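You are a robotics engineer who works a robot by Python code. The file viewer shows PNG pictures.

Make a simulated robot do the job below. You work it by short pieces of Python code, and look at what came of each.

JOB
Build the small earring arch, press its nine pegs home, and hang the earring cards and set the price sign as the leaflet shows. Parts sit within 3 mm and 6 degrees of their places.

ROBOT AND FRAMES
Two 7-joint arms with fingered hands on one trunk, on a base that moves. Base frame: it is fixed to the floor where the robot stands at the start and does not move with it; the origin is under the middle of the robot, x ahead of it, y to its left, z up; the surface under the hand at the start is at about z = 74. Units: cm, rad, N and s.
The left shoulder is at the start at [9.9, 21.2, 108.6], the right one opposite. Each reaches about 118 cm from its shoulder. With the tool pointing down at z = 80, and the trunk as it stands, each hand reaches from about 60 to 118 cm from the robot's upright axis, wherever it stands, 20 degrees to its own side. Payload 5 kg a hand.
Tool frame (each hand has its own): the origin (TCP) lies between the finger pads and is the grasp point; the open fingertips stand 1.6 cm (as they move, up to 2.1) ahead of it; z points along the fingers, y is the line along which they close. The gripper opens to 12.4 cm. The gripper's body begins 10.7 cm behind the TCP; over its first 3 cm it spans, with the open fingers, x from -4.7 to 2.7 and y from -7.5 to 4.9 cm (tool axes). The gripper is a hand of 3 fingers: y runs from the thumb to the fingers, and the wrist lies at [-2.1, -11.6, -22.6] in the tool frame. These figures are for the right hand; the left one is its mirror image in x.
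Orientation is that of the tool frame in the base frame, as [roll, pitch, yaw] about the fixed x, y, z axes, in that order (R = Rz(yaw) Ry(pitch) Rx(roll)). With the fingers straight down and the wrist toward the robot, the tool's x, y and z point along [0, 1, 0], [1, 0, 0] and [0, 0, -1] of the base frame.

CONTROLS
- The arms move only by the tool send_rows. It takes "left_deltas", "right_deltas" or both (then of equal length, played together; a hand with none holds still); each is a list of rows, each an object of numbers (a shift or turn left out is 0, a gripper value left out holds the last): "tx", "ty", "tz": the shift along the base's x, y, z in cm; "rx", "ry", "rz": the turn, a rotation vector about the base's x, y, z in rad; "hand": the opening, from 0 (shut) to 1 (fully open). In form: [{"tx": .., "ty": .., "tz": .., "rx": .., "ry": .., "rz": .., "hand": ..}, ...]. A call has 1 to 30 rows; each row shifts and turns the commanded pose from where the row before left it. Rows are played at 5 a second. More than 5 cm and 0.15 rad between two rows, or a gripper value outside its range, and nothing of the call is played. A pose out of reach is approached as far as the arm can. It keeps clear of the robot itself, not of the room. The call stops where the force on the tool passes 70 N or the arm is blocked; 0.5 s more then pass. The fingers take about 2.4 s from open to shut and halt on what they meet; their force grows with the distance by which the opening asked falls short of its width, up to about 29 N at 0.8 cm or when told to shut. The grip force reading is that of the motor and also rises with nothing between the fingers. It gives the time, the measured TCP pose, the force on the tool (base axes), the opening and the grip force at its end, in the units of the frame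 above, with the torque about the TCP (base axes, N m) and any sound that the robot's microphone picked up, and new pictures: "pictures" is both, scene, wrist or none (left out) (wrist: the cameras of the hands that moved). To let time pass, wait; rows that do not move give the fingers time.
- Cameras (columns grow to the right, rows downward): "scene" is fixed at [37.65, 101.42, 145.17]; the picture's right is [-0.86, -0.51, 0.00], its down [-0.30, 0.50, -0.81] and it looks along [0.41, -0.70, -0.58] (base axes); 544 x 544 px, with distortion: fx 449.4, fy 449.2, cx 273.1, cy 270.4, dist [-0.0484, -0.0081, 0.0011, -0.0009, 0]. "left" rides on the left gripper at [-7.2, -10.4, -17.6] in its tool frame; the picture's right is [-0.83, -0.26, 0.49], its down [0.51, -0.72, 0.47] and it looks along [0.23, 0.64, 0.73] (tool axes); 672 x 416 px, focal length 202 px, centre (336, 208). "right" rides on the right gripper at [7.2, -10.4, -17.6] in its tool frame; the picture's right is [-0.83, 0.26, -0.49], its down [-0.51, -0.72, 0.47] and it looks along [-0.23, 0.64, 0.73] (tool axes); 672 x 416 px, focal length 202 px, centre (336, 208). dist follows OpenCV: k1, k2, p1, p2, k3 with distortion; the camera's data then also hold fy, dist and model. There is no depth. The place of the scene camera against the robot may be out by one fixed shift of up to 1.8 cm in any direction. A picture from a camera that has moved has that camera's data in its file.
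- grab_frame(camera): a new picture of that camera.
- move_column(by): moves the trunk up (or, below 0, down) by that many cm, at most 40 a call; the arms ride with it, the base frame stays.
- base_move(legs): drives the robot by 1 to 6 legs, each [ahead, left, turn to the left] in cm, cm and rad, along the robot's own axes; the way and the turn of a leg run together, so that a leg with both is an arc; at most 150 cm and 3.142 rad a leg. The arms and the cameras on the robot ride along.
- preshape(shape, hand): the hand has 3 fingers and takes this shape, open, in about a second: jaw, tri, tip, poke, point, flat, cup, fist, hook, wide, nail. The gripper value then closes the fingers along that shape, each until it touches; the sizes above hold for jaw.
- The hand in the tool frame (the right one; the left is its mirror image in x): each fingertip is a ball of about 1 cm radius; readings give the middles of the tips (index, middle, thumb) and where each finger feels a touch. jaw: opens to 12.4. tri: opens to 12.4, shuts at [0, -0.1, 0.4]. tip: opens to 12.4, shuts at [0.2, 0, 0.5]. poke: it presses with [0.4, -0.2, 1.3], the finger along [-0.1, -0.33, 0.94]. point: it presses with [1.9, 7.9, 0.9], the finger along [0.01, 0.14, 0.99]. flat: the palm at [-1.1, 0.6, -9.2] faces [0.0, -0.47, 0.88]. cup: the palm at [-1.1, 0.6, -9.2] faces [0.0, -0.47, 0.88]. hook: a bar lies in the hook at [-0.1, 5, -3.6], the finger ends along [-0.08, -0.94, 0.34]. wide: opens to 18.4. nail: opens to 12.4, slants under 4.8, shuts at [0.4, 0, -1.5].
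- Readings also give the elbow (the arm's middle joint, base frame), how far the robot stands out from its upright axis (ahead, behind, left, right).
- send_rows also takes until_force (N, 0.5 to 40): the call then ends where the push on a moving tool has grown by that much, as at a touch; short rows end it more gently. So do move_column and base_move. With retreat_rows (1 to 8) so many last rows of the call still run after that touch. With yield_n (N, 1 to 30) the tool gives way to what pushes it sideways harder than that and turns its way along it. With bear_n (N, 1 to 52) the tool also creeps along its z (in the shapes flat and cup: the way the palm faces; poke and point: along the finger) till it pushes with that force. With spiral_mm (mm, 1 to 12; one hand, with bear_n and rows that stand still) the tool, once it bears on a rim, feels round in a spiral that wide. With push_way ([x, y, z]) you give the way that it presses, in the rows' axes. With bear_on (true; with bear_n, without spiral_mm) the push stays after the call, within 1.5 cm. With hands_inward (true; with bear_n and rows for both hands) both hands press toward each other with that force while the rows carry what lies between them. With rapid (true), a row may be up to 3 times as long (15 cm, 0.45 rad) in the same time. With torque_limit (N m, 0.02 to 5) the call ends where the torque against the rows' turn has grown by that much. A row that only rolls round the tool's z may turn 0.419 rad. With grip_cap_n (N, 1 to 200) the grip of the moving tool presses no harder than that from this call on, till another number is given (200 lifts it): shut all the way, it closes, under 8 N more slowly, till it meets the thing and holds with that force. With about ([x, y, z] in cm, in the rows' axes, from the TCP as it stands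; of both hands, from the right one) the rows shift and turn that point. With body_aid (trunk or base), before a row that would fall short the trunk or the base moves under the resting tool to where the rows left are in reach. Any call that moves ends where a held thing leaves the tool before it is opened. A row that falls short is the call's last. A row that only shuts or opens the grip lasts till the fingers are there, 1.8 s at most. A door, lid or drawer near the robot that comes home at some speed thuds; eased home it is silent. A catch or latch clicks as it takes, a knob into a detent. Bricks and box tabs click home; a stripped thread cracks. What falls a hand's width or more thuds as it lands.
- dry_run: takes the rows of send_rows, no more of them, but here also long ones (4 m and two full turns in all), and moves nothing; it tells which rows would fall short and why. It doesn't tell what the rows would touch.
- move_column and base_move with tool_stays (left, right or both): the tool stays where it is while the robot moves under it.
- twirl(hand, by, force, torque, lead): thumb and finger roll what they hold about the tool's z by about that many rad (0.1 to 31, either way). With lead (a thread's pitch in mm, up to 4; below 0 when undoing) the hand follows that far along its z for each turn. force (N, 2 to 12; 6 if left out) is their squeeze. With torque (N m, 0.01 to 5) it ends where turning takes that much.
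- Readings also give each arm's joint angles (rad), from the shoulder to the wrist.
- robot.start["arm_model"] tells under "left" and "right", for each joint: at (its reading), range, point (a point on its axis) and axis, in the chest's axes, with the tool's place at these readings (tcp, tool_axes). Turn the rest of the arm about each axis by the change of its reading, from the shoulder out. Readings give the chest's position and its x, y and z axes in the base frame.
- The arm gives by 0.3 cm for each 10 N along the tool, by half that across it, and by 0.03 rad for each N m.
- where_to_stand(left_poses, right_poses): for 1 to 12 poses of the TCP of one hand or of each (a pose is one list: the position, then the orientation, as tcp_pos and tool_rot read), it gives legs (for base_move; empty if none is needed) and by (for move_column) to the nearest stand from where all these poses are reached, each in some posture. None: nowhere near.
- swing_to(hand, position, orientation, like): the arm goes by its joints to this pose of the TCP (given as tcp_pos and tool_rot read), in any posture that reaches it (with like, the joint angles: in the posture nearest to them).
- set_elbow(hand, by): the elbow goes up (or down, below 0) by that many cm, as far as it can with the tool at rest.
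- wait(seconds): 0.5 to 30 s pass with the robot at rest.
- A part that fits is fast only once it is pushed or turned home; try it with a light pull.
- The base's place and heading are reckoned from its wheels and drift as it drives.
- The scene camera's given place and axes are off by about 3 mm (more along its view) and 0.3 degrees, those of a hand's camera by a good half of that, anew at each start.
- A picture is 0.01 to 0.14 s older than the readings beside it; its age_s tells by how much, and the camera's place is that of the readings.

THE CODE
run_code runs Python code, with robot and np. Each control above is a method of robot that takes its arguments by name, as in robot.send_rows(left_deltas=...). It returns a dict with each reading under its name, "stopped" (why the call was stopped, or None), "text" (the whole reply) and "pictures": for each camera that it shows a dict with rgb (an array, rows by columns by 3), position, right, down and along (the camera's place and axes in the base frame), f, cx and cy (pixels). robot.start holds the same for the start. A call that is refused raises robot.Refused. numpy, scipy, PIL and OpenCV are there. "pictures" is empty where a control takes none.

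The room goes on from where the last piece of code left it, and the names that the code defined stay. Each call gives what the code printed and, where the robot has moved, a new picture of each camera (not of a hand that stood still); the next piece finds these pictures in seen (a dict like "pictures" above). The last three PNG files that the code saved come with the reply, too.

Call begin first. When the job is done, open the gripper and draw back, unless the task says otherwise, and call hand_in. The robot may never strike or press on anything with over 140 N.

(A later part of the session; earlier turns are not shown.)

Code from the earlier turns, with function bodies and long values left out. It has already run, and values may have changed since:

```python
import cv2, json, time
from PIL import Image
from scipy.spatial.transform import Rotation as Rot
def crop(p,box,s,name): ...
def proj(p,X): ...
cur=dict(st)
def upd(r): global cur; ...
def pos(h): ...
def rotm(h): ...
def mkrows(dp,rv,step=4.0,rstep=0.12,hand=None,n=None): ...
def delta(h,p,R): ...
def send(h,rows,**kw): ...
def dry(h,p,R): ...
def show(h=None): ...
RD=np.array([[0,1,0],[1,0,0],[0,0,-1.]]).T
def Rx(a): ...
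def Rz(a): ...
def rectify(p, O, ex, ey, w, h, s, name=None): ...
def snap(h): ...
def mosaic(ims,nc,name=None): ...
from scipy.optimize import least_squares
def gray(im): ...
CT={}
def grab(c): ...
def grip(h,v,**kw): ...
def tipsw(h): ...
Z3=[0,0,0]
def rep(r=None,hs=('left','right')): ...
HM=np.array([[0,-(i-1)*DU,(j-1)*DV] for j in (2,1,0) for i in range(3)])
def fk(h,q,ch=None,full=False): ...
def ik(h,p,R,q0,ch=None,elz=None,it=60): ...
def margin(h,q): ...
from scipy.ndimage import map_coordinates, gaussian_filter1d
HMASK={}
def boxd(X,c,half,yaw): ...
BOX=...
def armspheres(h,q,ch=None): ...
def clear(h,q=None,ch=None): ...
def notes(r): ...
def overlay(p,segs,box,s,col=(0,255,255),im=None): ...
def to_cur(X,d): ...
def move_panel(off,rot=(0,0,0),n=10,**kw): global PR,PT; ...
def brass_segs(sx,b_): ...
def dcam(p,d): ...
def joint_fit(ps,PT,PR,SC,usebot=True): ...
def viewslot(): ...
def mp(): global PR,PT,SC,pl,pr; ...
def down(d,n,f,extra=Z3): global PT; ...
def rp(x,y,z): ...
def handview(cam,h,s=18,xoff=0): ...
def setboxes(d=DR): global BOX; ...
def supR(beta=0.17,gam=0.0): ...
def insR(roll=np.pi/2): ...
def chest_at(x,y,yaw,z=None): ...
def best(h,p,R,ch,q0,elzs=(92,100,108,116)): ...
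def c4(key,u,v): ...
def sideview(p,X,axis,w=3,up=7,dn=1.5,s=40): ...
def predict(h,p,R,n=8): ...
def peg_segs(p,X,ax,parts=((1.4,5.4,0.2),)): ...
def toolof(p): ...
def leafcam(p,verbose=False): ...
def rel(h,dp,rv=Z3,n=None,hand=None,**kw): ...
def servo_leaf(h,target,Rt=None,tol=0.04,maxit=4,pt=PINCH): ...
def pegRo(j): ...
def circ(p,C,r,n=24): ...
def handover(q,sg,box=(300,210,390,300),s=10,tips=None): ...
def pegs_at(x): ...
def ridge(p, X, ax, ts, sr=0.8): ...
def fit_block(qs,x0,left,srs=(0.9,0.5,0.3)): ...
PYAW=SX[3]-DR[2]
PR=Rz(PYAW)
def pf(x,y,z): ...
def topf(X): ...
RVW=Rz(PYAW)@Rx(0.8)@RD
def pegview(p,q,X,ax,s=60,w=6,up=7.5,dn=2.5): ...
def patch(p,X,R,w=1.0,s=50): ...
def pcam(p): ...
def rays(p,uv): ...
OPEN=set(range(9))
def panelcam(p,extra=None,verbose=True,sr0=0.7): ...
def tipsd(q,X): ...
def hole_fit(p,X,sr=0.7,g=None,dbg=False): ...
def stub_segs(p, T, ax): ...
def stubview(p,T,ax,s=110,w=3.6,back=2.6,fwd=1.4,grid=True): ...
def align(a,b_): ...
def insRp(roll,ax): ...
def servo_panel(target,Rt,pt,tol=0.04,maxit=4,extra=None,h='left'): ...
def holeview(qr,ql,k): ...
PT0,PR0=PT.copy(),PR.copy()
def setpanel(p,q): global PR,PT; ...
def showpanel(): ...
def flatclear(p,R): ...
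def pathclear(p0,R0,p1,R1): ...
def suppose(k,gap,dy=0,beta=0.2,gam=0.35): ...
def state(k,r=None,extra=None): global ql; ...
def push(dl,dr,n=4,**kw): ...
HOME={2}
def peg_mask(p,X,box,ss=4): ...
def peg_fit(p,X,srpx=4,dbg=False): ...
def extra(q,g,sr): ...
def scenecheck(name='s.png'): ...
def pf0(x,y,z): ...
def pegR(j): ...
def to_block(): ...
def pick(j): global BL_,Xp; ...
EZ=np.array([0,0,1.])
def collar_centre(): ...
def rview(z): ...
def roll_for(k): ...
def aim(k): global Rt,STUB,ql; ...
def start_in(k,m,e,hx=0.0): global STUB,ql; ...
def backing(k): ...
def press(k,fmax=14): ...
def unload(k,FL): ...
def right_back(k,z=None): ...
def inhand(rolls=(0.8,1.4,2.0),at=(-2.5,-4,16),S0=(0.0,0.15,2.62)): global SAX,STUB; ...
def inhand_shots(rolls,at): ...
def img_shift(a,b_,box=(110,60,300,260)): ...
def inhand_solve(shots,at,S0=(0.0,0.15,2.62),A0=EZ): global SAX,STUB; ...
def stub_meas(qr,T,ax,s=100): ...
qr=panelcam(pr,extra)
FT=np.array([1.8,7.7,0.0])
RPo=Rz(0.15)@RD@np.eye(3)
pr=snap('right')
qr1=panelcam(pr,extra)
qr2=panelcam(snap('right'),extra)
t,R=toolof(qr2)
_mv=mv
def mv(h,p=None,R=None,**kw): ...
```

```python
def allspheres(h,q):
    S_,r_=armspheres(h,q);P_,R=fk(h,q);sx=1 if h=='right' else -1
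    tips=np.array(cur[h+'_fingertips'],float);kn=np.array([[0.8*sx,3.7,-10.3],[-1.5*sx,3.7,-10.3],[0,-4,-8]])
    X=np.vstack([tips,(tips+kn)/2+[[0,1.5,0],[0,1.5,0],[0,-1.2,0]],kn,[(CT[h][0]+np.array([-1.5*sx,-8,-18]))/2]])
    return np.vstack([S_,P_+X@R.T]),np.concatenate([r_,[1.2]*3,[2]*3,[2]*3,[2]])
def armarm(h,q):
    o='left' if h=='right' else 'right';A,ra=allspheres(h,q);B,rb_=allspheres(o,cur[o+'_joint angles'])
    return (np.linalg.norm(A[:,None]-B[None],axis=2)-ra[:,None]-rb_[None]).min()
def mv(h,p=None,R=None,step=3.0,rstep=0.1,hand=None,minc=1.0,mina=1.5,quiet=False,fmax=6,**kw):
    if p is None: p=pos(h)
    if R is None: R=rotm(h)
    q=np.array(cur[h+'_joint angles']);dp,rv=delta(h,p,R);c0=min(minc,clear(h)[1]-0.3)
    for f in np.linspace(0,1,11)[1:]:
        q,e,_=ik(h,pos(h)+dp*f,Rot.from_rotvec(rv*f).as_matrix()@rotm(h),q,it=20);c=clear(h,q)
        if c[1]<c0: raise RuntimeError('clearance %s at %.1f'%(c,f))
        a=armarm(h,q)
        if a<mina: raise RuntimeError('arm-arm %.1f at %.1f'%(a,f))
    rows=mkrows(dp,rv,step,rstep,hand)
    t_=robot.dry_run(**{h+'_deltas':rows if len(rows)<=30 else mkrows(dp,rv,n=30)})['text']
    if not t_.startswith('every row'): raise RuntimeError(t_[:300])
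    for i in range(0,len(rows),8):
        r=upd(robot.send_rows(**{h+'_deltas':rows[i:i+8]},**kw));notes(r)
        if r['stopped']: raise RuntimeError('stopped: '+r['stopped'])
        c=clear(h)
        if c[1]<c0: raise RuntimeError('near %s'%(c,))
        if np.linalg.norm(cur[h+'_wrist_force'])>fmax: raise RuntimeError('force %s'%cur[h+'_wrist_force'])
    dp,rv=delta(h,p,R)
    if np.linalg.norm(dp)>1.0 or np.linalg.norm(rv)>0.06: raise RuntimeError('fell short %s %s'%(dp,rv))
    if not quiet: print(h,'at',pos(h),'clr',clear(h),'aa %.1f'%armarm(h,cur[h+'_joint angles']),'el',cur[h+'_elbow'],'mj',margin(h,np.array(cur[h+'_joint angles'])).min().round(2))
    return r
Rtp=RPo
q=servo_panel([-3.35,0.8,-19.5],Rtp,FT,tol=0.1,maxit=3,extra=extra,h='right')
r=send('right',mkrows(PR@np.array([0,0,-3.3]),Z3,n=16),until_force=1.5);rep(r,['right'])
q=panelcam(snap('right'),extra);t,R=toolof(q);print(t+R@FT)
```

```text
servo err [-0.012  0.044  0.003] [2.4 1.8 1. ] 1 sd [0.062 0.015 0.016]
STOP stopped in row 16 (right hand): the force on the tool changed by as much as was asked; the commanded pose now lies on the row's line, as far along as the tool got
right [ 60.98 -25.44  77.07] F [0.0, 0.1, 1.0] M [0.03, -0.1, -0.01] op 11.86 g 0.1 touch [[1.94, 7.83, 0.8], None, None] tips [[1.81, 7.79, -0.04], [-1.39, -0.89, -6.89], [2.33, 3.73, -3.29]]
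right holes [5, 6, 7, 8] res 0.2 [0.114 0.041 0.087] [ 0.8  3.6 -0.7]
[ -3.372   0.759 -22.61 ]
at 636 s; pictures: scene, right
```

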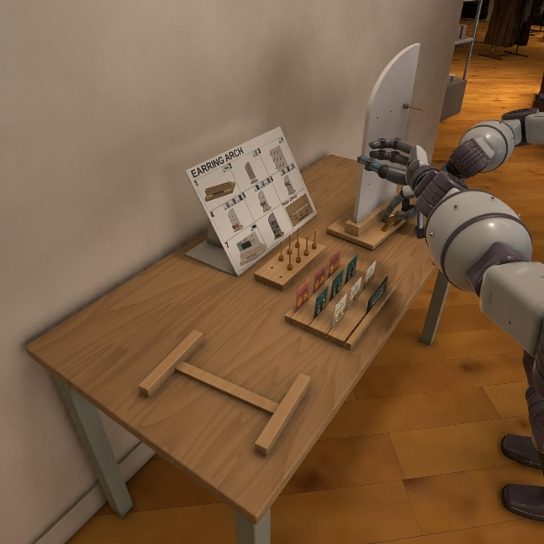

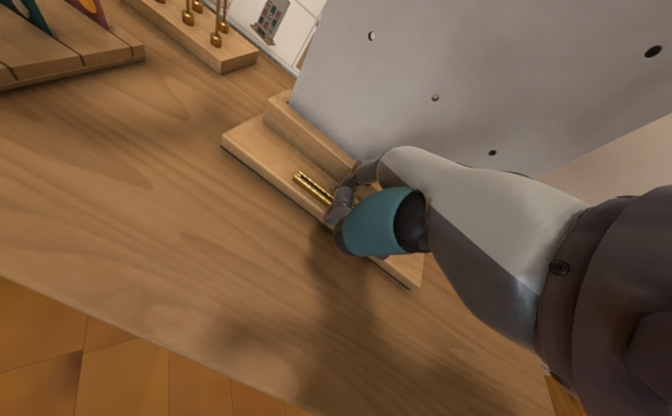

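```python
rel('right',[0,0,0.2],n=2)
ims=[]
for d in (3,3):
    r=send('right',mkrows(PR@np.array([0.05,-d,0]),Z3,n=15),until_force=2.5);notes(r);rep(r,['right'])
    pl=snap('left');ims.append(cv2.resize(pl['rgb'][0:100,420:570],None,fx=6,fy=6,interpolation=cv2.INTER_CUBIC))
mosaic(ims,2,'a.png');crop(grab('scene'),(360,180,440,250),10,'b.png')
```

```text
right [ 60.62 -28.44  77.37] F [0.6, -0.3, -0.3] M [0.02, -0.02, 0.0] op 0.0 g 0.0 touch None tips [[1.91, 7.73, 0.03], [-1.39, -0.89, -6.89], [2.33, 3.73, -3.29]]
right [ 60.12 -31.43  77.35] F [-0.4, 0.4, 0.8] M [0.0, 0.03, 0.03] op 0.0 g 0.1 touch None tips [[1.91, 7.73, 0.03], [-1.39, -0.89, -6.89], [2.33, 3.73, -3.29]]
at 644 s; pictures: scene, right, a.png, b.png
```

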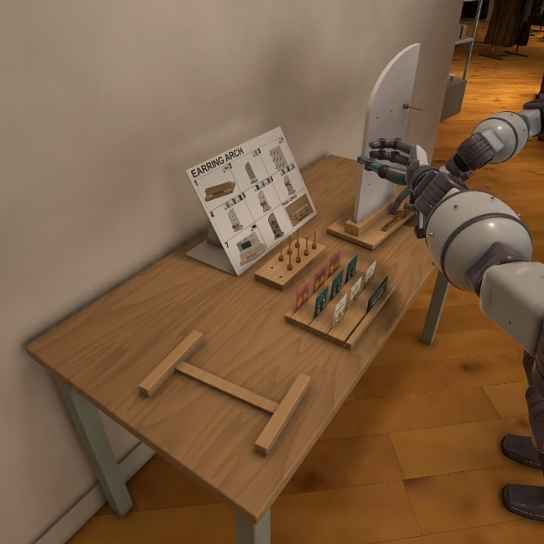

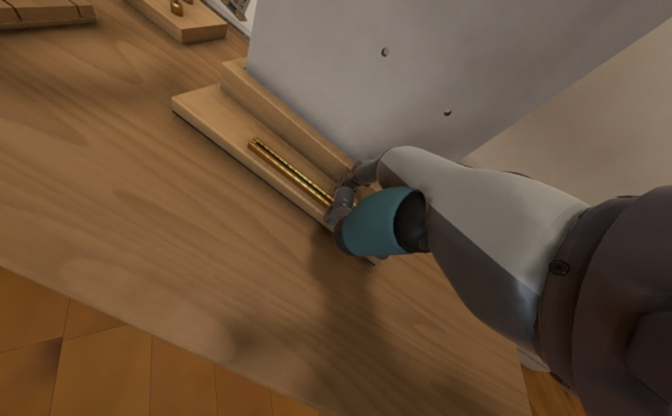

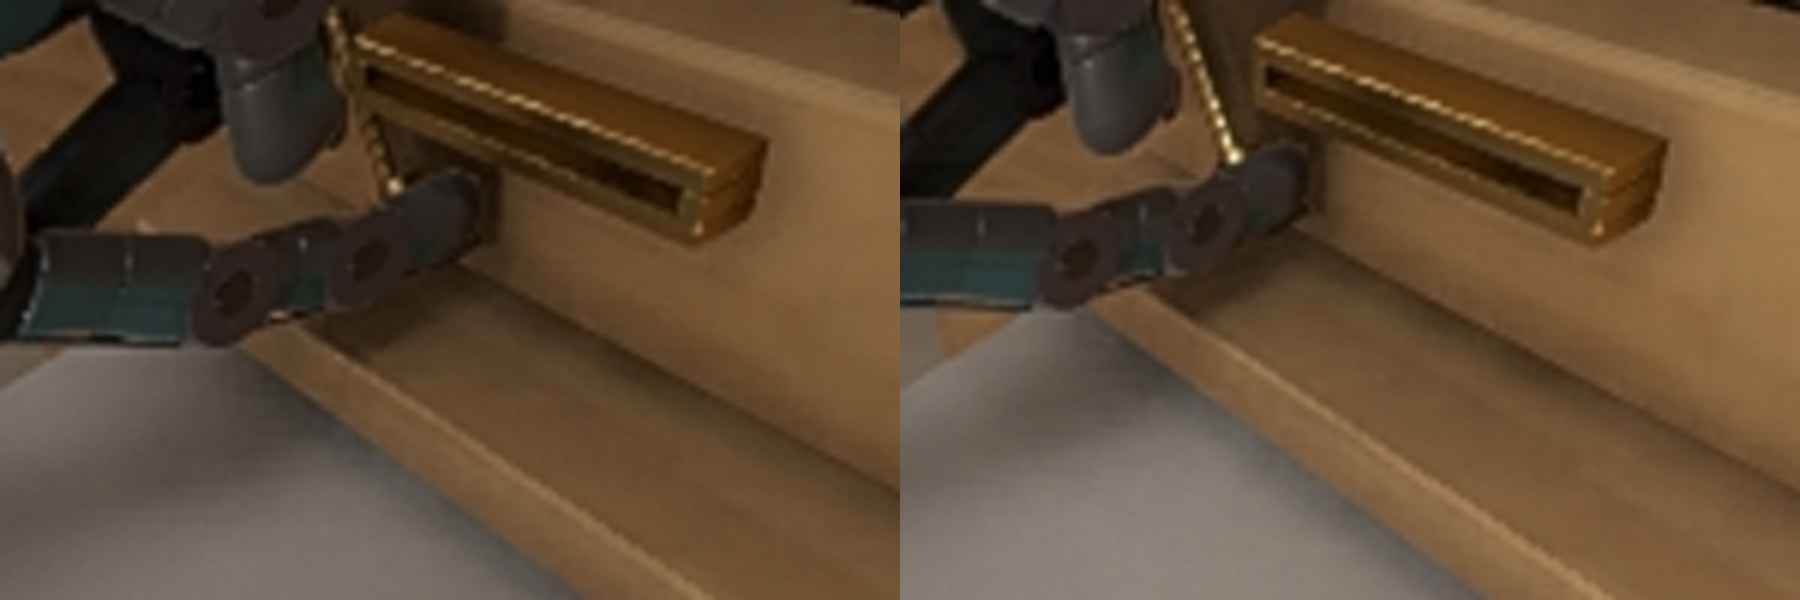

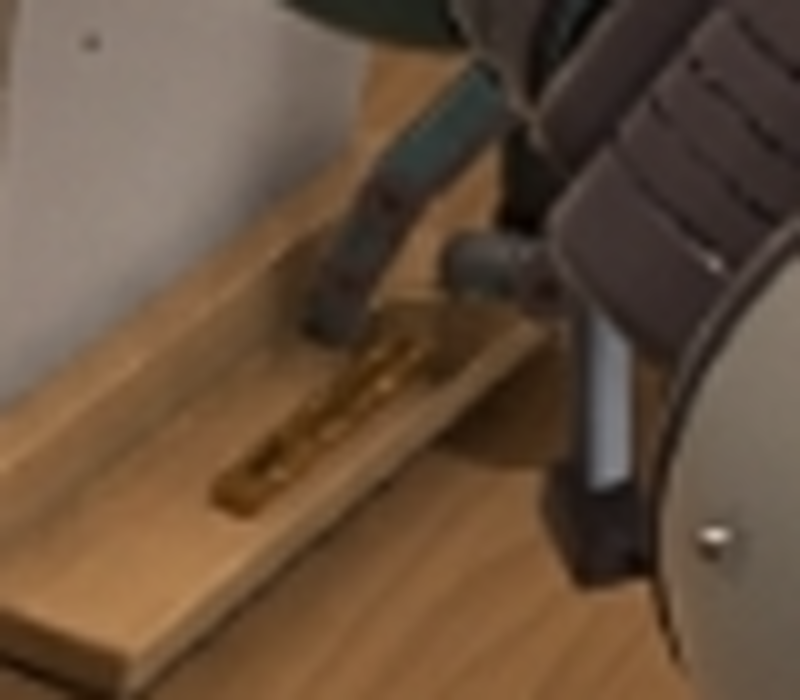

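```python
rel('right',PR@np.array([0,0.8,0]),n=2);rel('right',[0,0,5],n=5)
mv('right',pf0(-4,-23,-14),Rz(PYAW)@Rx(0.25)@RD)
qr1=panelcam(snap('right'),extra)
mv('right',pf0(-1,-20,-16),RVW)
qr2=panelcam(snap('right'),extra);print(qr1['position'],qr2['position'])
def plan(q,z=-22.9,box=(-12,0,-18,-2),s=55):
    x0,x1,y0,y1=box;im=rectify(q,[x1,y1,z],[0,-1,0],[-1,0,0],y1-y0,x1-x0,s).copy()
    for y in range(y0,y1+1):
        for x in range(x0,x1+1): cv2.circle(im,(int((y1-y)*s),int((x1-x)*s)),2 if (x%5==0 and y%5==0) else 1,(0,255,255),-1)
    return im
mosaic([plan(qr1),plan(qr2)],2,'a.png');
```

```text
right at [ 64.13 -46.92  85.77] clr ('panel', 11.2, 15) aa 34.9 el [18.1, -81.15, 114.19] mj 0.21
right holes [5, 6, 7, 8] res 0.47 [0.152 0.199 0.082] [ 0.   1.1 -1.1]
right at [ 67.46 -44.54  83.75] clr ('panel', 13.2, 15) aa 42.3 el [18.23, -81.38, 114.33] mj 0.39
right holes [3, 4, 5, 6, 7, 8] res 0.48 [0.088 0.196 0.089] [-1.2  2.8 -2.7]
[-14.628 -20.005   4.54 ] [-11.648 -27.25    1.274]
at 652 s; pictures: scene, right, a.png
```

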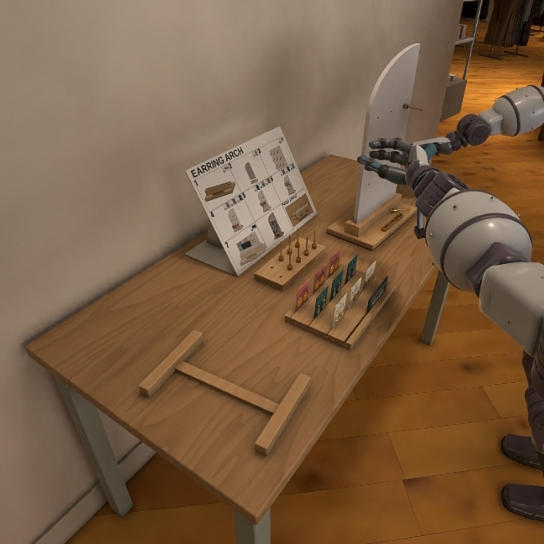

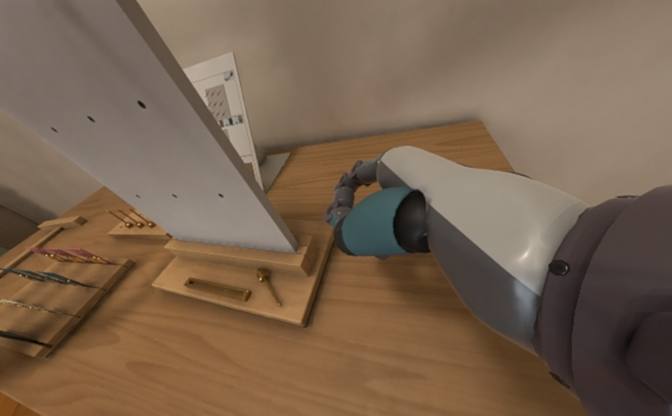

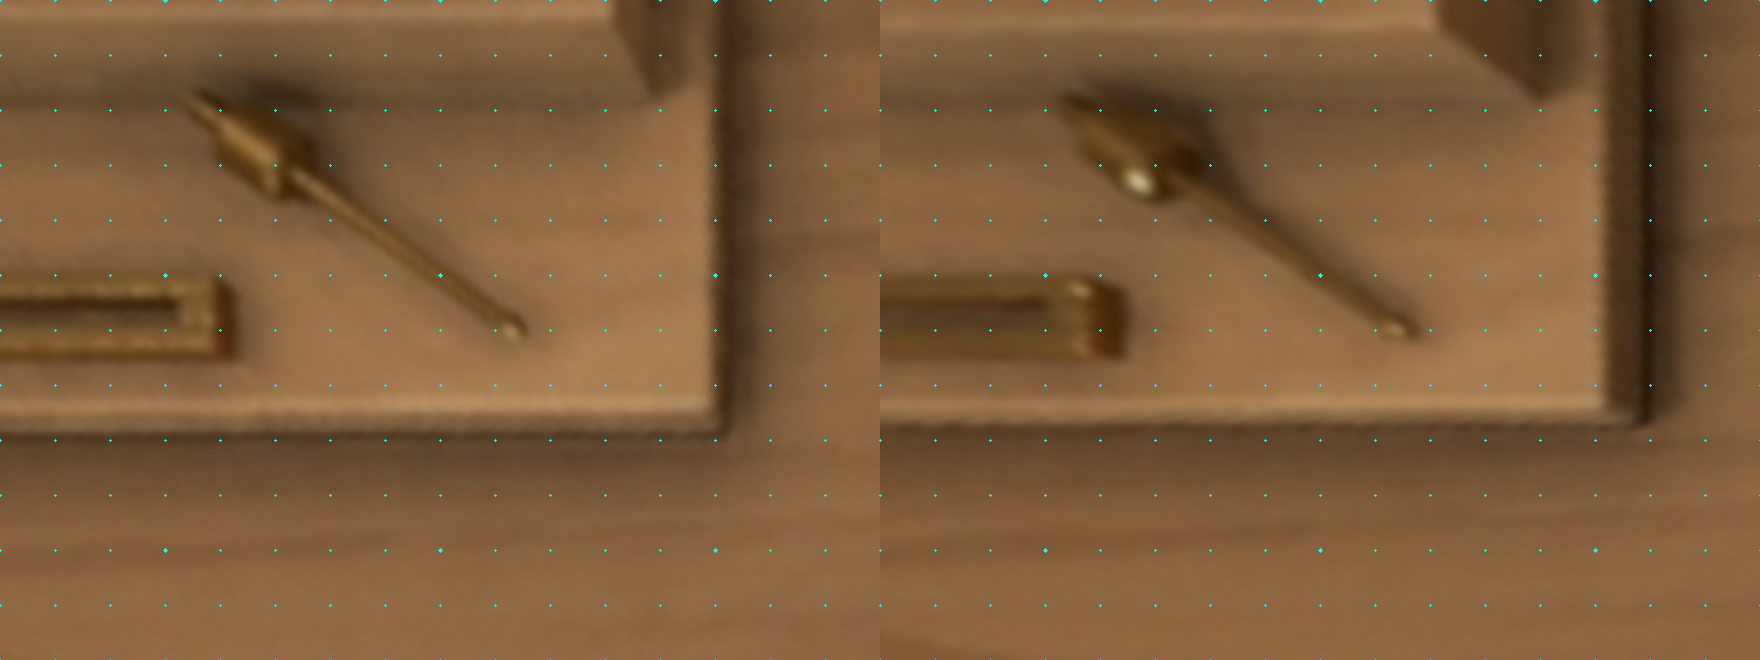

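```python
mv('right',pf0(*(np.array([-4,-3.5,-17.5])-RPo@FT)),PR0@RPo)
q=servo_panel([-3.3,-3.4,-21.0],RPo,FT,tol=0.1,maxit=3,extra=extra,h='right')
r=send('right',mkrows(PR@np.array([0,0,-1.38]),Z3,n=8),until_force=1.5)
r=send('right',mkrows(PR@np.array([0.05,-5.5,0]),Z3,n=28),until_force=2.5);notes(r);rep(r,['right'])
q=panelcam(snap('right'),extra);t,R=toolof(q);print(t+R@FT)
rel('right',PR@np.array([0,0.7,0]),n=2);rel('right',[0,0,5],n=5)
mv('right',pf0(-4,-25,-14),Rz(PYAW)@Rx(0.25)@RD)
qr1=panelcam(snap('right'),extra)
Image.fromarray(plan(qr1,box=(-12,0,-22,-4))).save('a.png')
```

```text
Traceback (most recent call last):
  File "code90", line 2, in <module>
    mv('right',pf0(*(np.array([-4,-3.5,-17.5])-RPo@FT)),PR0@RPo)
    ~~^^^^^^^^^^^^^^^^^^^^^^^^^^^^^^^^^^^^^^^^^^^^^^^^^^^^^^^^^^
  File "code87", line 27, in mv
    if np.linalg.norm(cur[h+'_wrist_force'])>fmax: raise RuntimeError('force %s'%cur[h+'_wrist_force'])
                                                   ^^^^^^^^^^^^^^^^^^^^^^^^^^^^^^^^^^^^^^^^^^^^^^^^^^^^
RuntimeError: force [-0.5, -13.9, 5.3]
at 654 s; pictures: scene, right
```

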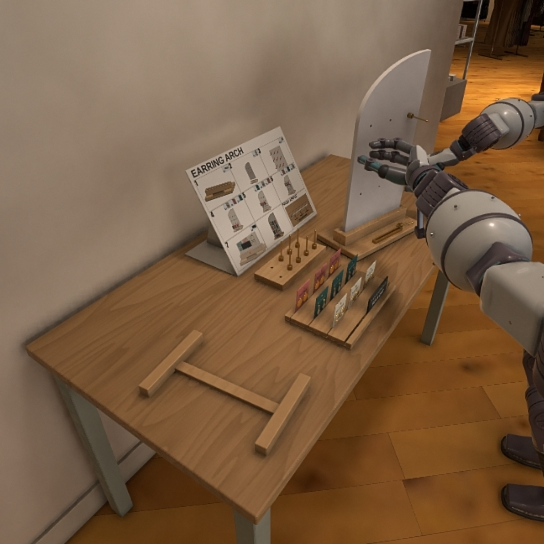

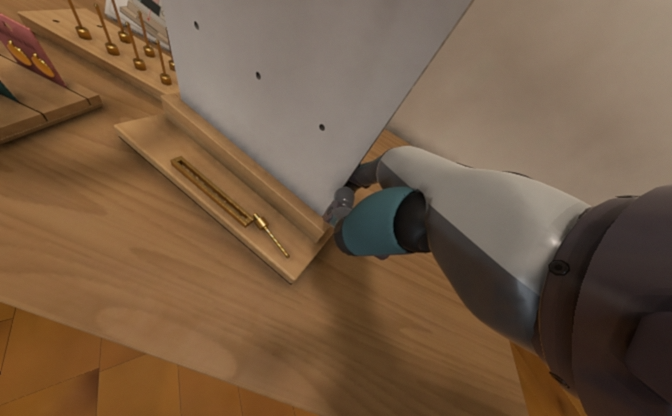

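```python
r=upd(robot.wait(seconds=0.5));rep(r);print(tipsw('right'),(tipsw('right')-PT0)@PR0)
r=send('right',mkrows([0,-3,0.3],Z3,n=10));rep(r,['right'])
r=upd(robot.wait(seconds=1));rep(r)
pr=grab('right');pl=grab('left')
scenecheck('a.png');crop(grab('scene'),(240,150,460,310),5,'b.png')
```

```text
left [ 69.16  -0.52 105.64] F [-1.0, 0.4, 0.1] M [0.0, 0.04, 0.02] op 3.13 g 0.0 touch None tips [[-1.3, 2.5, 0.47], [1.27, 2.46, 0.39], [-0.03, -2.72, 0.41]]
right [ 60.72 -31.57  82.4 ] F [-1.5, -15.7, 2.0] M [0.79, -0.21, -0.95] op 11.9 g 0.0 touch [[2.6, 6.25, -4.96], None, None] tips [[1.86, 7.75, 0.02], [-1.39, -0.89, -6.89], [2.33, 3.73, -3.29]]
[[ 68.578 -30.277  82.707]
 [ 59.566 -33.584  89.094]
 [ 64.52  -29.858  85.977]] [[ -2.449  -5.809 -16.994]
 [-10.771 -10.596 -10.607]
 [ -6.52   -6.084 -13.724]]
right [ 60.66 -33.98  82.67] F [-0.6, 0.6, -0.3] M [-0.02, 0.0, -0.01] op 0.02 g 0.1 touch None tips [[1.97, 7.7, -0.04], [-1.39, -0.89, -6.89], [2.33, 3.73, -3.29]]
left [ 69.18  -0.49 105.72] F [0.0, 0.3, -0.3] M [-0.01, 0.01, 0.02] op 3.13 g 0.1 touch None tips [[-1.3, 2.5, 0.47], [1.27, 2.46, 0.39], [-0.03, -2.72, 0.41]]
right [ 60.67 -33.97  82.66] F [0.0, 0.4, -1.0] M [-0.01, 0.01, -0.02] op 0.02 g 0.0 touch None tips [[1.97, 7.7, -0.04], [-1.39, -0.89, -6.89], [2.33, 3.73, -3.29]]
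at 660 s; pictures: scene, right, a.png, b.png
```

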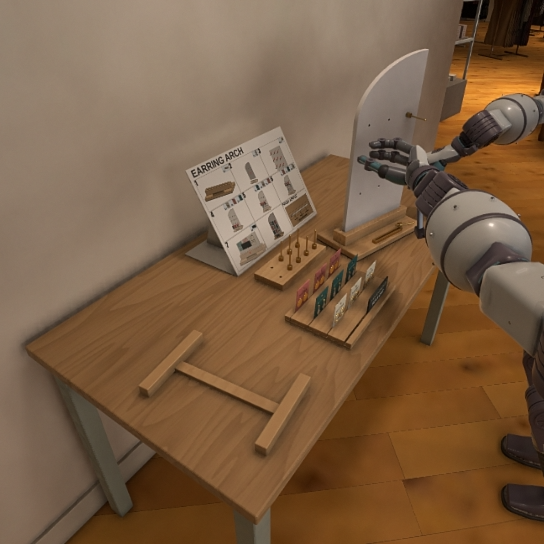

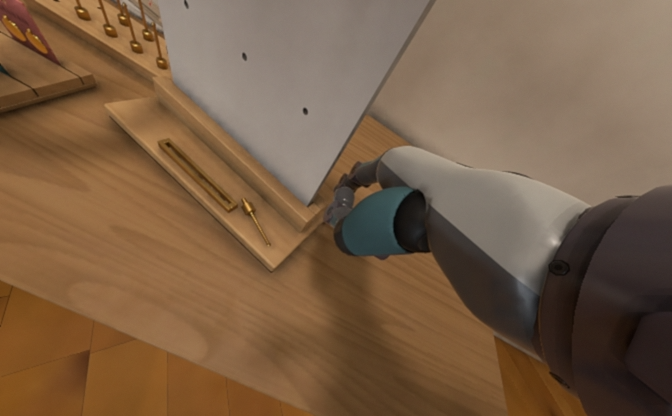

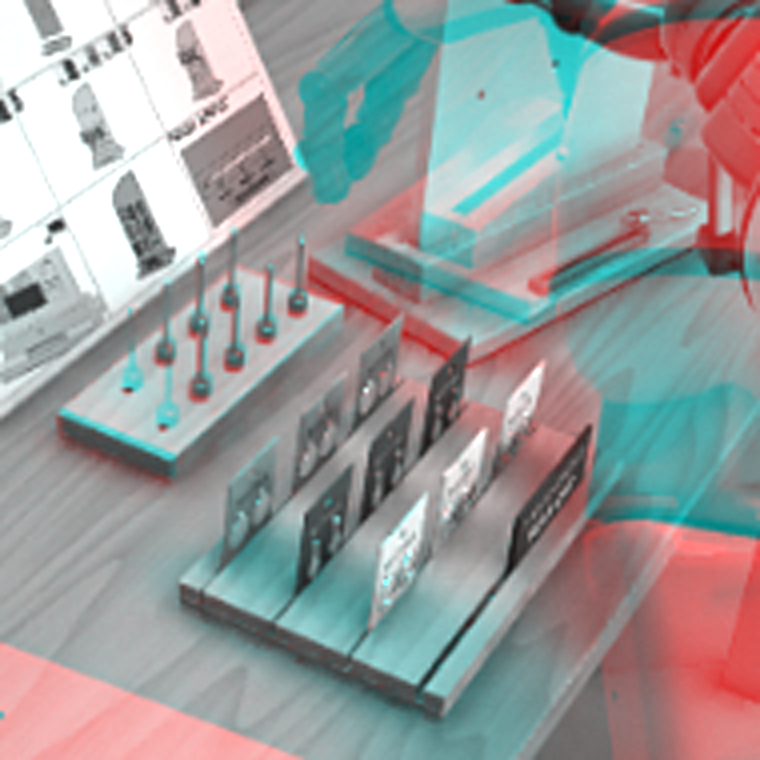

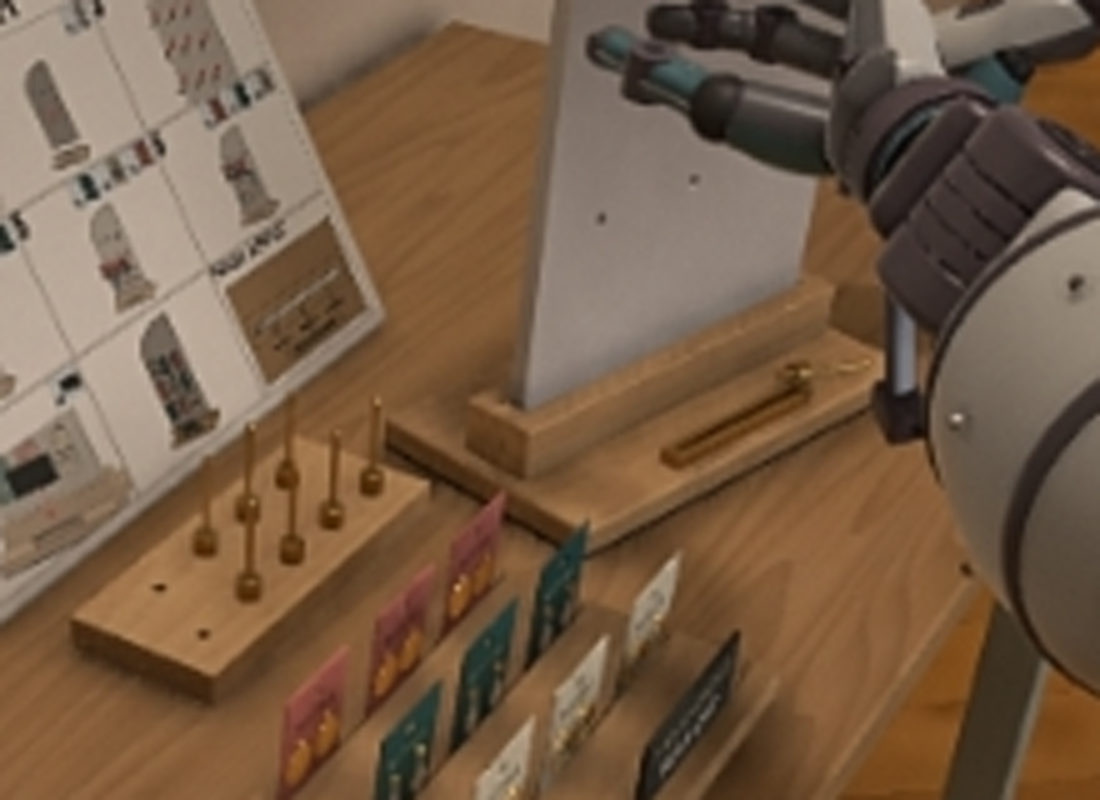

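```python
PTH,PRH=PT0.copy(),PR0.copy()   # home pose of the arch
def planar(x): return PTH+[x[0],x[1],0],Rz(x[2])@PRH
def f(x):
    T,R=planar(x);return (proj(pr,T+HM[[6,7,8]]@R.T)-np.array([[186,4],[244,56],[305,111]])).ravel()
s_=least_squares(f,[0,6,-0.2]);print(s_.x,s_.fun);PT,PR=planar(s_.x)
q=panelcam(pr,extra);setpanel(pr,q);print(PT-PTH,Rot.from_matrix(PR@PRH.T).as_rotvec())
def rebase():
    # upright frame of the stand from the current panel pose
    global PT0,PR0,PYAW,RVW
    PYAW=np.arctan2(-PR[0,1],PR[1,1]);PR0=Rz(PYAW);foot=PT+PR@np.array([0.6,0,-21.8]);PT0=foot-PR0@np.array([0.6,0,-21.8]);PT0[2]=99.7
    RVW=PR0@Rx(0.8)@RD
    BOX['panel']=(pf0(0.6,0,1.1),[0.9,12.5,24.6],PYAW);BOX['stand']=(pf0(0.6,0,-24.6),[8.05,14.95,1.05],PYAW)
    BOX['block']=(pf0(0.6,0,-21.85),[2.4,14.1,1.7],PYAW);BOX['brass']=(pf0(-5.75,0,-23.05),[0.72,6.15,0.5],PYAW)
    for k in range(9):
        BOX.pop('peg%d'%k,None)
        if k in HOME: BOX['peg%d'%k]=(pf0(*(HM[k]+[-3.05,0,0])),[3.05,0.3,0.3],PYAW)
rebase()
def fingerspheres(h,P_,R,tips=None):
    sx=1 if h=='right' else -1;tips=np.array(cur[h+'_fingertips'] if tips is None else tips,float)
    kn=np.array([[0.9*sx,3.7,-10.3],[-1.5*sx,3.7,-10.3],[0.5*sx,-3.7,-12.5]]);X=[];r_=[]
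    for t,k_,L_,sg,rad in zip(tips,kn,(11.7,12.3,14.0),(1,1,-1),(1.1,1.1,1.4)):
        d=t-k_;n=np.linalg.norm(d);u=d/n;w=np.array([0,u[2],-u[1]])*sg;w/=np.linalg.norm(w);b=np.sqrt(max(L_**2-n*n,0.5))/2*0.8
        for f in (0,.2,.4,.55,.7,.85,1): X.append(k_+d*f+w*b*4*f*(1-f));r_.append(1.0 if f==1 else (rad if (sg>0 or f>0.6) else 1.9))
    return P_+np.array(X)@R.T,np.array(r_)
def clear(h,q=None,ch=None,skip=()):
    q=cur[h+'_joint angles'] if q is None else q
    S_,r_=armspheres(h,q,ch);P_,R=fk(h,q,ch);F,rf=fingerspheres(h,P_,R);S_=np.vstack([S_,F]);r_=np.concatenate([r_,rf]);o={}
    for k,bx in BOX.items():
        d=boxd(S_,*bx)-r_
        if k in SKIP: d=d[:16]
        o[k]=(round(float(d.min()),1),int(d.argmin()))
    k=min(o,key=lambda k:o[k][0]);return k,*o[k]
SKIP=set()
print(clear('left'),clear('right'))
# check of the finger model against the picture
F,rf=fingerspheres('left',pos('left'),rotm('left'));s_=grab('scene');c=[]
for X_,r_ in zip(F,rf): c+=circ(s_,X_,r_,10)
Image.fromarray(overlay(s_,c,(340,120,450,210),9)).save('a.png')
```

```text
[-1.216  7.089 -0.194] [-0.126  0.53   0.145  0.435 -0.287 -0.612]
right holes [7, 8] res 1.2 [-0.27   0.249  0.273] [-14.1   0.2 -12.1]
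[-1.167  7.025 -0.035] [ 0.014 -0.004 -0.182]
('panel', 5.5, 22) ('panel', 1.6, 22)
at 660 s; pictures: a.png
```

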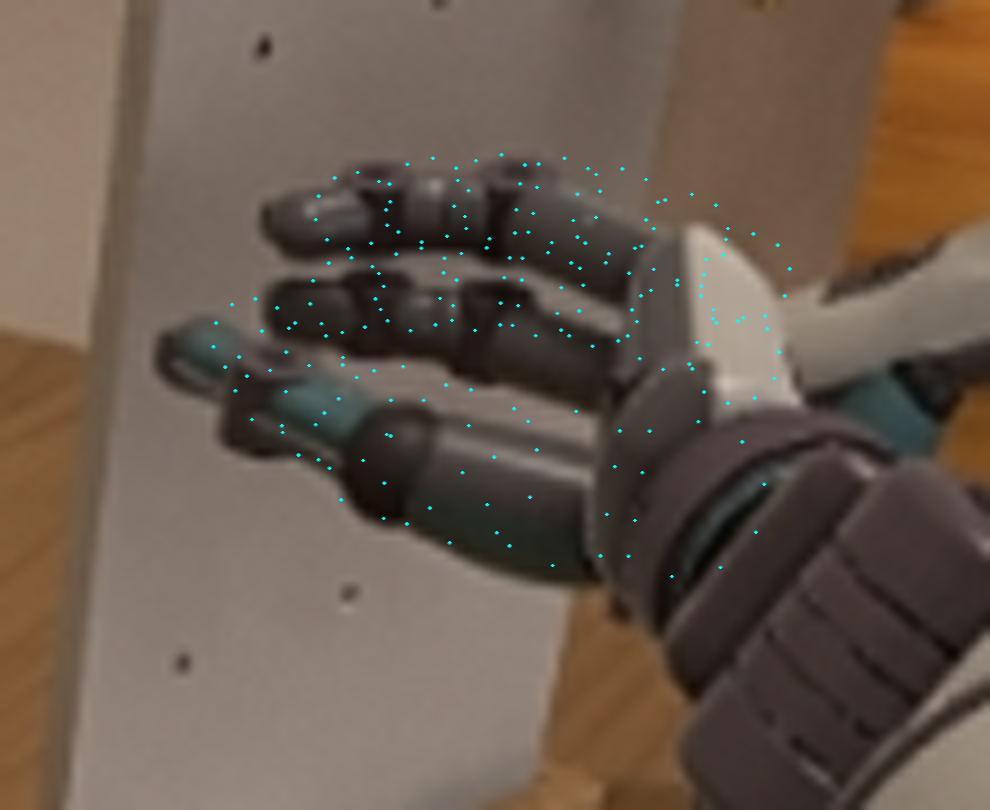

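```python
def tool_pf(h,pt): return (pos(h)+rotm(h)@pt-PT0)@PR0
print(tool_pf('right',FT))
RPo=Rz(0.15)@RD
c=tool_pf('right',FT);Rn=rotm('right')
mv('right',pf0(c[0],c[1]-2,c[2])-Rn@FT,Rn,step=1.5)
mv('right',pf0(-5,c[1]-2,-17)-Rn@FT,Rn,step=1.5)
def armpose(h='right'):
    p=snap(h);q=panelcam(p,extra,verbose=False);setpanel(p,q);rebase()
    print('arch off home',((PT0-PTH)@PRH)[:2],'yaw %.3f'%(PYAW-np.arctan2(PRH[1,0],PRH[0,0])),extra.used);return q
q=armpose();q=armpose()
mv('right',pf0(-4.2,-13,-18.5)-Rn@FT,Rn,step=1.5)
q=armpose();Image.fromarray(plan(q,box=(-12,0,-18,-2))).save('a.png')
```

```text
[  2.77  -14.76  -16.848]
right at [ 59.94 -35.87  82.63] clr ('block', 3.3, 22) aa 24.6 el [27.79, -78.76, 107.22] mj 0.05
Traceback (most recent call last):
  File "code93", line 7, in <module>
    mv('right',pf0(-5,c[1]-2,-17)-Rn@FT,Rn,step=1.5)
    ~~^^^^^^^^^^^^^^^^^^^^^^^^^^^^^^^^^^^^^^^^^^^^^^
  File "code87", line 21, in mv
    if not t_.startswith('every row'): raise RuntimeError(t_[:300])
                                       ^^^^^^^^^^^^^^^^^^^^^^^^^^^^
RuntimeError: right hand would fall short: row 2, 3, 4, 5, 6 (row 2: joint 4 at its end (1 is at the shoulder); short by 0.4 cm and 0.0 rad; the last pose is in reach with the trunk moved by 15.0 cm; with body_aid the robot looks for a place from which the rows are in reach)
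right fingertips at the last pose, as
at 661 s; pictures: scene, right
```

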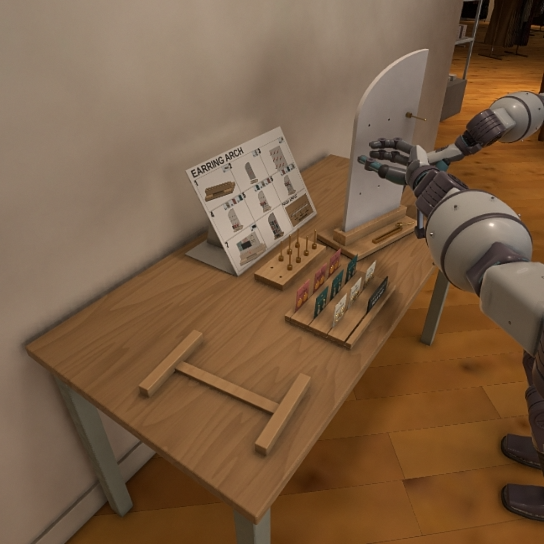

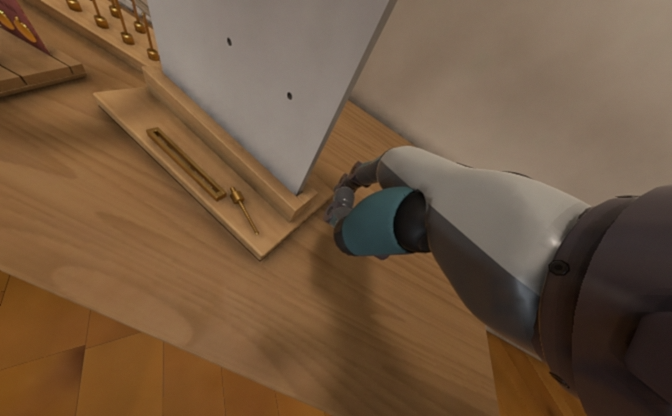

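```python
def armpose(h='right'):
    p=snap(h);q=panelcam(p,extra,verbose=False);setpanel(p,q);rebase()
    print('arch off home',((PT0-PTH)@PRH)[:2],'yaw %.3f'%(PYAW-np.arctan2(PRH[1,0],PRH[0,0])),extra.used);return q
Rn=Rz(0.62)@RD;c=tool_pf('right',FT)
mv('right',pf0(c[0],c[1]-1,-16.5)-Rn@FT,Rn,step=1.5)
mv('right',pf0(-5,c[1]-1,-16.5)-Rn@FT,Rn,step=1.5)
q=armpose();q=armpose()
Image.fromarray(plan(q,box=(-12,0,-18,-2))).save('a.png')
```

```text
right at [ 62.18 -41.34  83.12] clr ('block', 4.3, 22) aa 32.2 el [22.46, -80.48, 111.38] mj 0.25
right at [ 54.73 -38.63  83.3 ] clr ('block', 5.3, 22) aa 29.9 el [19.44, -81.12, 112.76] mj 0.06
arch off home [-2.41   6.745] yaw -0.199 ['L9', 'R10']
arch off home [-2.439  6.724] yaw -0.200 ['L9', 'R10']
at 665 s; pictures: scene, right, a.png
```

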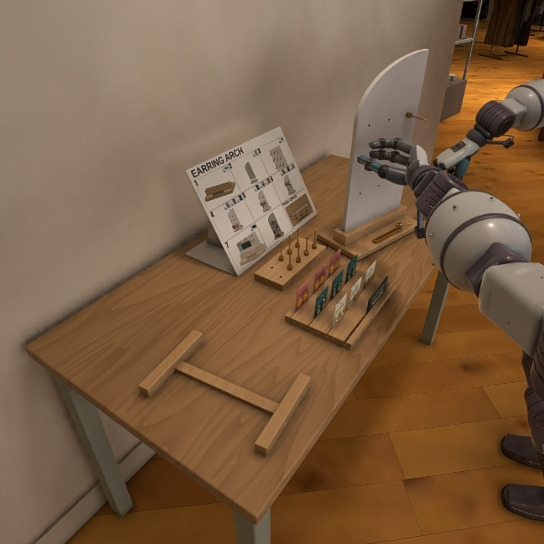

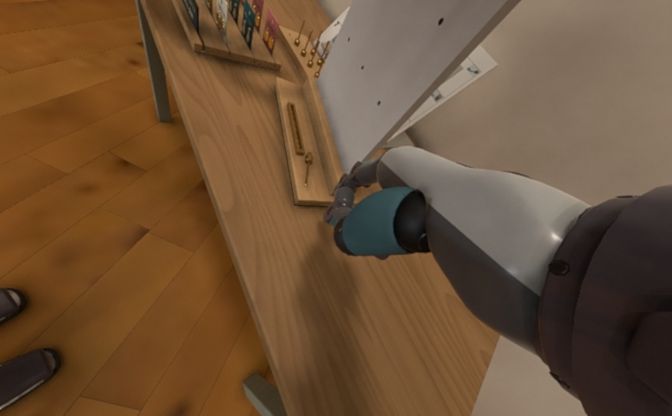

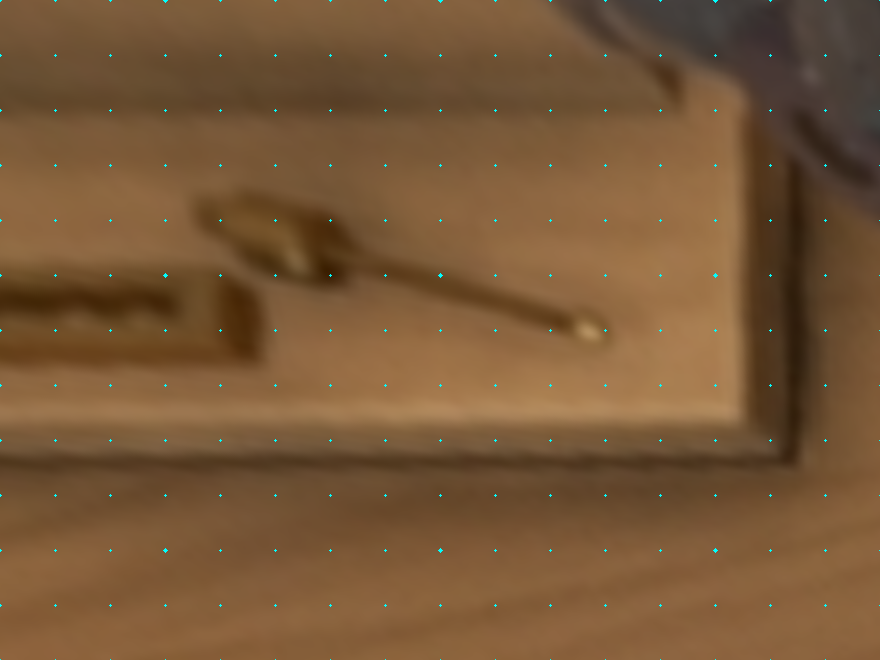

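```python
mv('right',pf0(-3.9,-13,-17)-Rn@FT,Rn,step=1.5)
SKIP={'block','stand'};mv('right',pf0(-3.4,-13,-21.4)-Rn@FT,Rn,step=1.0,minc=0.5);SKIP=set()
r=send('right',mkrows(PR0@np.array([1.2,0,0]),Z3,n=12),until_force=2);rep(r,['right'])
for i in range(3):
    r=send('right',mkrows(PR0@np.array([1.0,0,0]),Z3,n=8),until_force=16);notes(r);rep(r,['right']);q=armpose();print(tool_pf('right',FT))
```

```text
right at [ 57.13 -34.49  82.61] clr ('panel', 2.5, 20) aa 26.5 el [24.77, -79.66, 109.26] mj 0.09
right at [ 57.75 -34.69  78.44] clr ('panel', 1.9, 20) aa 28.6 el [25.16, -79.62, 107.97] mj 0.13
STOP stopped in row 11 (right hand): the force on the tool changed by as much as was asked; the commanded pose now lies on the row's line, as far along as the tool got
right [ 58.49 -35.2   78.31] F [-2.4, 0.3, -1.2] M [0.01, 0.01, 0.14] op 11.9 g 0.1 touch [[1.16, 8.3, -0.11], None, None] tips [[1.97, 7.7, -0.04], [-1.39, -0.89, -6.89], [2.33, 3.73, -3.29]]
right [ 58.93 -35.25  78.44] F [-12.0, 2.3, 1.0] M [0.04, -0.08, 0.94] op 11.9 g 0.2 touch [[1.47, 8.33, -0.15], None, None] tips [[2.0, 7.48, 0.14], [-1.39, -0.89, -6.89], [2.33, 3.73, -3.29]]
arch off home [-2.088  6.414] yaw -0.182 ['L6', 'R6']
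[ -2.833 -12.558 -21.282]
right [ 59.94 -35.73  78.47] F [-12.3, 4.3, 1.1] M [0.06, -0.06, 0.95] op 0.0 g 0.1 touch [[1.42, 8.54, 0.04], None, None] tips [[1.93, 7.73, -0.04], [-1.39, -0.89, -6.89], [2.33, 3.73, -3.29]]
arch off home [-2.015  6.2  ] yaw -0.152 ['L6']
[ -2.239 -12.473 -21.23 ]
right [ 60.87 -35.86  78.4 ] F [-13.6, 2.8, 1.1] M [0.12, -0.11, 0.99] op 11.91 g 0.2 touch [[1.4, 8.58, -0.14], None, None] tips [[1.86, 7.59, 0.1], [-1.39, -0.89, -6.89], [2.33, 3.73, -3.29]]
arch off home [-1.492  5.964] yaw -0.112 ['L6']
[ -2.357 -12.092 -21.281]
at 680 s; pictures: scene, right
```

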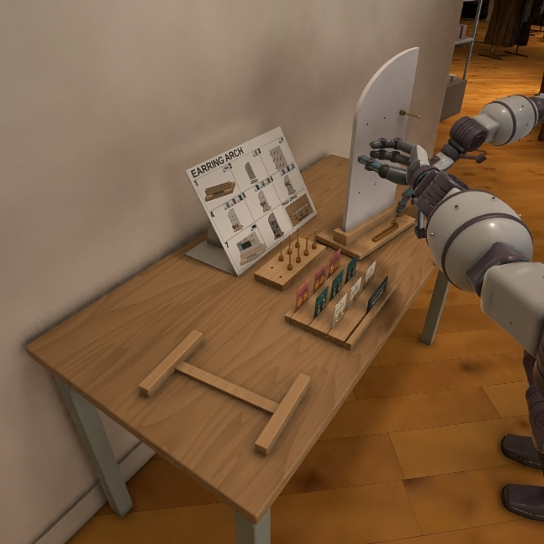

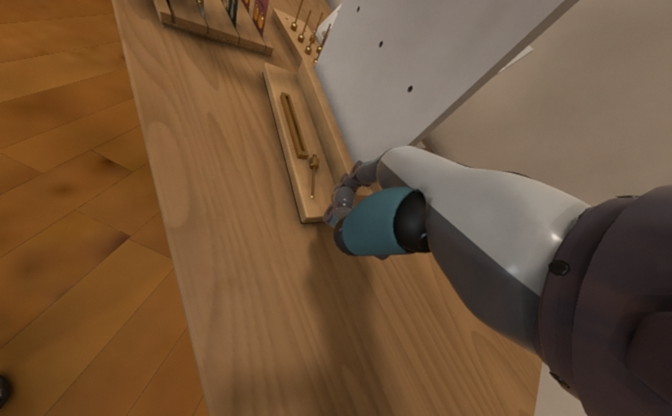

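```python
def coarse(p,rng=(1.5,1.5,0.08)):
    global PT,PR
    g=cv2.GaussianBlur(gray(p['rgb']),(0,0),1.0);d=cv2.GaussianBlur(g,(0,0),4)-g;d[HMASK[p['h']]]=0;d=np.clip(d,0,25);best_=(-1,)
    for a in np.arange(-rng[2],rng[2]+1e-6,0.008):
        R=Rz(a)@PR;Xh=PT+HM[sorted(OPEN)]@R.T
        G=np.stack(np.meshgrid(np.arange(-rng[0],rng[0]+.01,.1),np.arange(-rng[1],rng[1]+.01,.1),[0]),-1).reshape(-1,3)
        X=(G[:,None]+Xh[None]).reshape(-1,3);uv=proj(p,X);ok=((X-p['position'])@p['along']>3)
        sc=(map_coordinates(d,[uv[:,1],uv[:,0]],order=1)*ok).reshape(len(G),-1);sc=np.sqrt(sc).sum(1)-0.05*np.linalg.norm(G,axis=1)-abs(a);i=sc.argmax()
        if sc[i]>best_[0]: best_=(sc[i],a,G[i])
    PR=Rz(best_[1])@PR;PT=PT+best_[2]
def armpose(h='right',rng=(1.5,1.5,0.08)):
    p=snap(h)
    if rng: coarse(p,rng)
    for it in range(2):
        q=panelcam(p,extra,verbose=(it==1));setpanel(p,q)
    rebase();print('arch off home',((PT0-PTH)@PRH)[:2],'yaw %.3f'%(PYAW-np.arctan2(PRH[1,0],PRH[0,0])),extra.used);return q
q=armpose();print(tool_pf('right',FT))
```

```text
right holes [6, 7, 8] res 0.48 [-0.081 -0.006  0.053] [-0.6  1.4 -2. ]
arch off home [-1.043  6.384] yaw -0.097 ['L7', 'R7']
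[ -2.844 -12.562 -21.428]
at 681 s; pictures: scene
```

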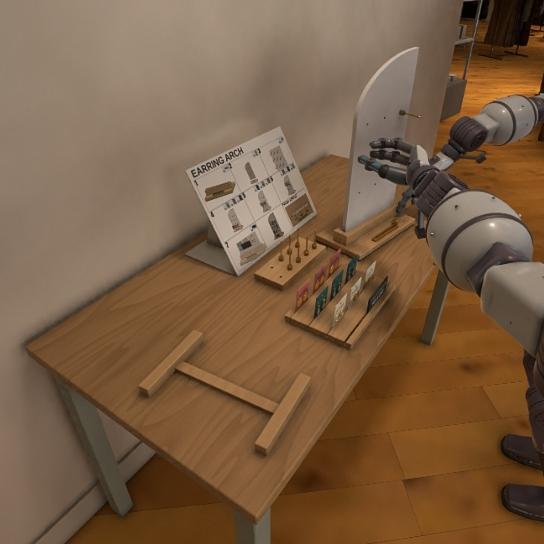

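```python
r=send('right',mkrows(PR0@np.array([-1.6,0,0]),Z3,n=8));rep(r,['right']);q=armpose(rng=None)
SKIP={'block','stand'};c=tool_pf('right',FT);mv('right',pf0(c[0],c[1],-17)-Rn@FT,Rn,step=1.5);SKIP=set()
mv('right',pf0(-4,-22,-15)-Rn@FT,Rn,step=2)
RG=PR0@Rx(0.7)@RD
mv('right',pf0(-1,-24,-12),RG)
upd(robot.preshape(shape='jaw',hand='right'));upd(robot.wait(seconds=1.5));grip('right',0.58);upd(robot.wait(seconds=1));print(cur['right_opening'],cur['right_fingertips'])
mv('right',pf0(0.6,-18,-18),RG);q=armpose(rng=None)
Image.fromarray(plan(q,box=(-12,0,-18,-2))).save('a.png')
```

```text
right [ 60.05 -35.8   78.46] F [0.5, -0.6, -0.2] M [-0.04, 0.01, 0.02] op 11.91 g 0.1 touch None tips [[1.75, 7.82, -0.14], [-1.39, -0.89, -6.89], [2.33, 3.73, -3.29]]
right holes [6, 7, 8] res 0.4 [-0.022 -0.    -0.014] [-0.1 -1.  -0.4]
arch off home [-1.185  6.149] yaw -0.095 ['L7', 'R7']
right at [ 59.69 -35.74  82.45] clr ('panel', 2.1, 20) aa 27.3 el [25.62, -79.66, 108.69] mj 0.16
right at [ 57.14 -44.81  84.93] clr ('block', 8.6, 22) aa 34.5 el [15.91, -81.53, 117.17] mj 0.17
right at [ 64.49 -41.56  87.59] clr ('panel', 10.2, 22) aa 37.0 el [16.18, -81.54, 115.22] mj 0.2
7.26 [[0.89, 4.59, 0.47], [-1.53, 4.55, 0.51], [-0.04, -4.7, 0.36]]
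right at [ 67.61 -36.3   81.76] clr ('block', 3.4, 22) aa 31.3 el [23.41, -80.12, 109.55] mj 0.25
right holes [4, 5, 6, 7, 8] res 0.45 [ 0.002 -0.001 -0.   ] [0.  0.  0.1]
arch off home [-1.238  6.424] yaw -0.101 ['L11', 'R7']
at 696 s; pictures: scene, right, a.png
```

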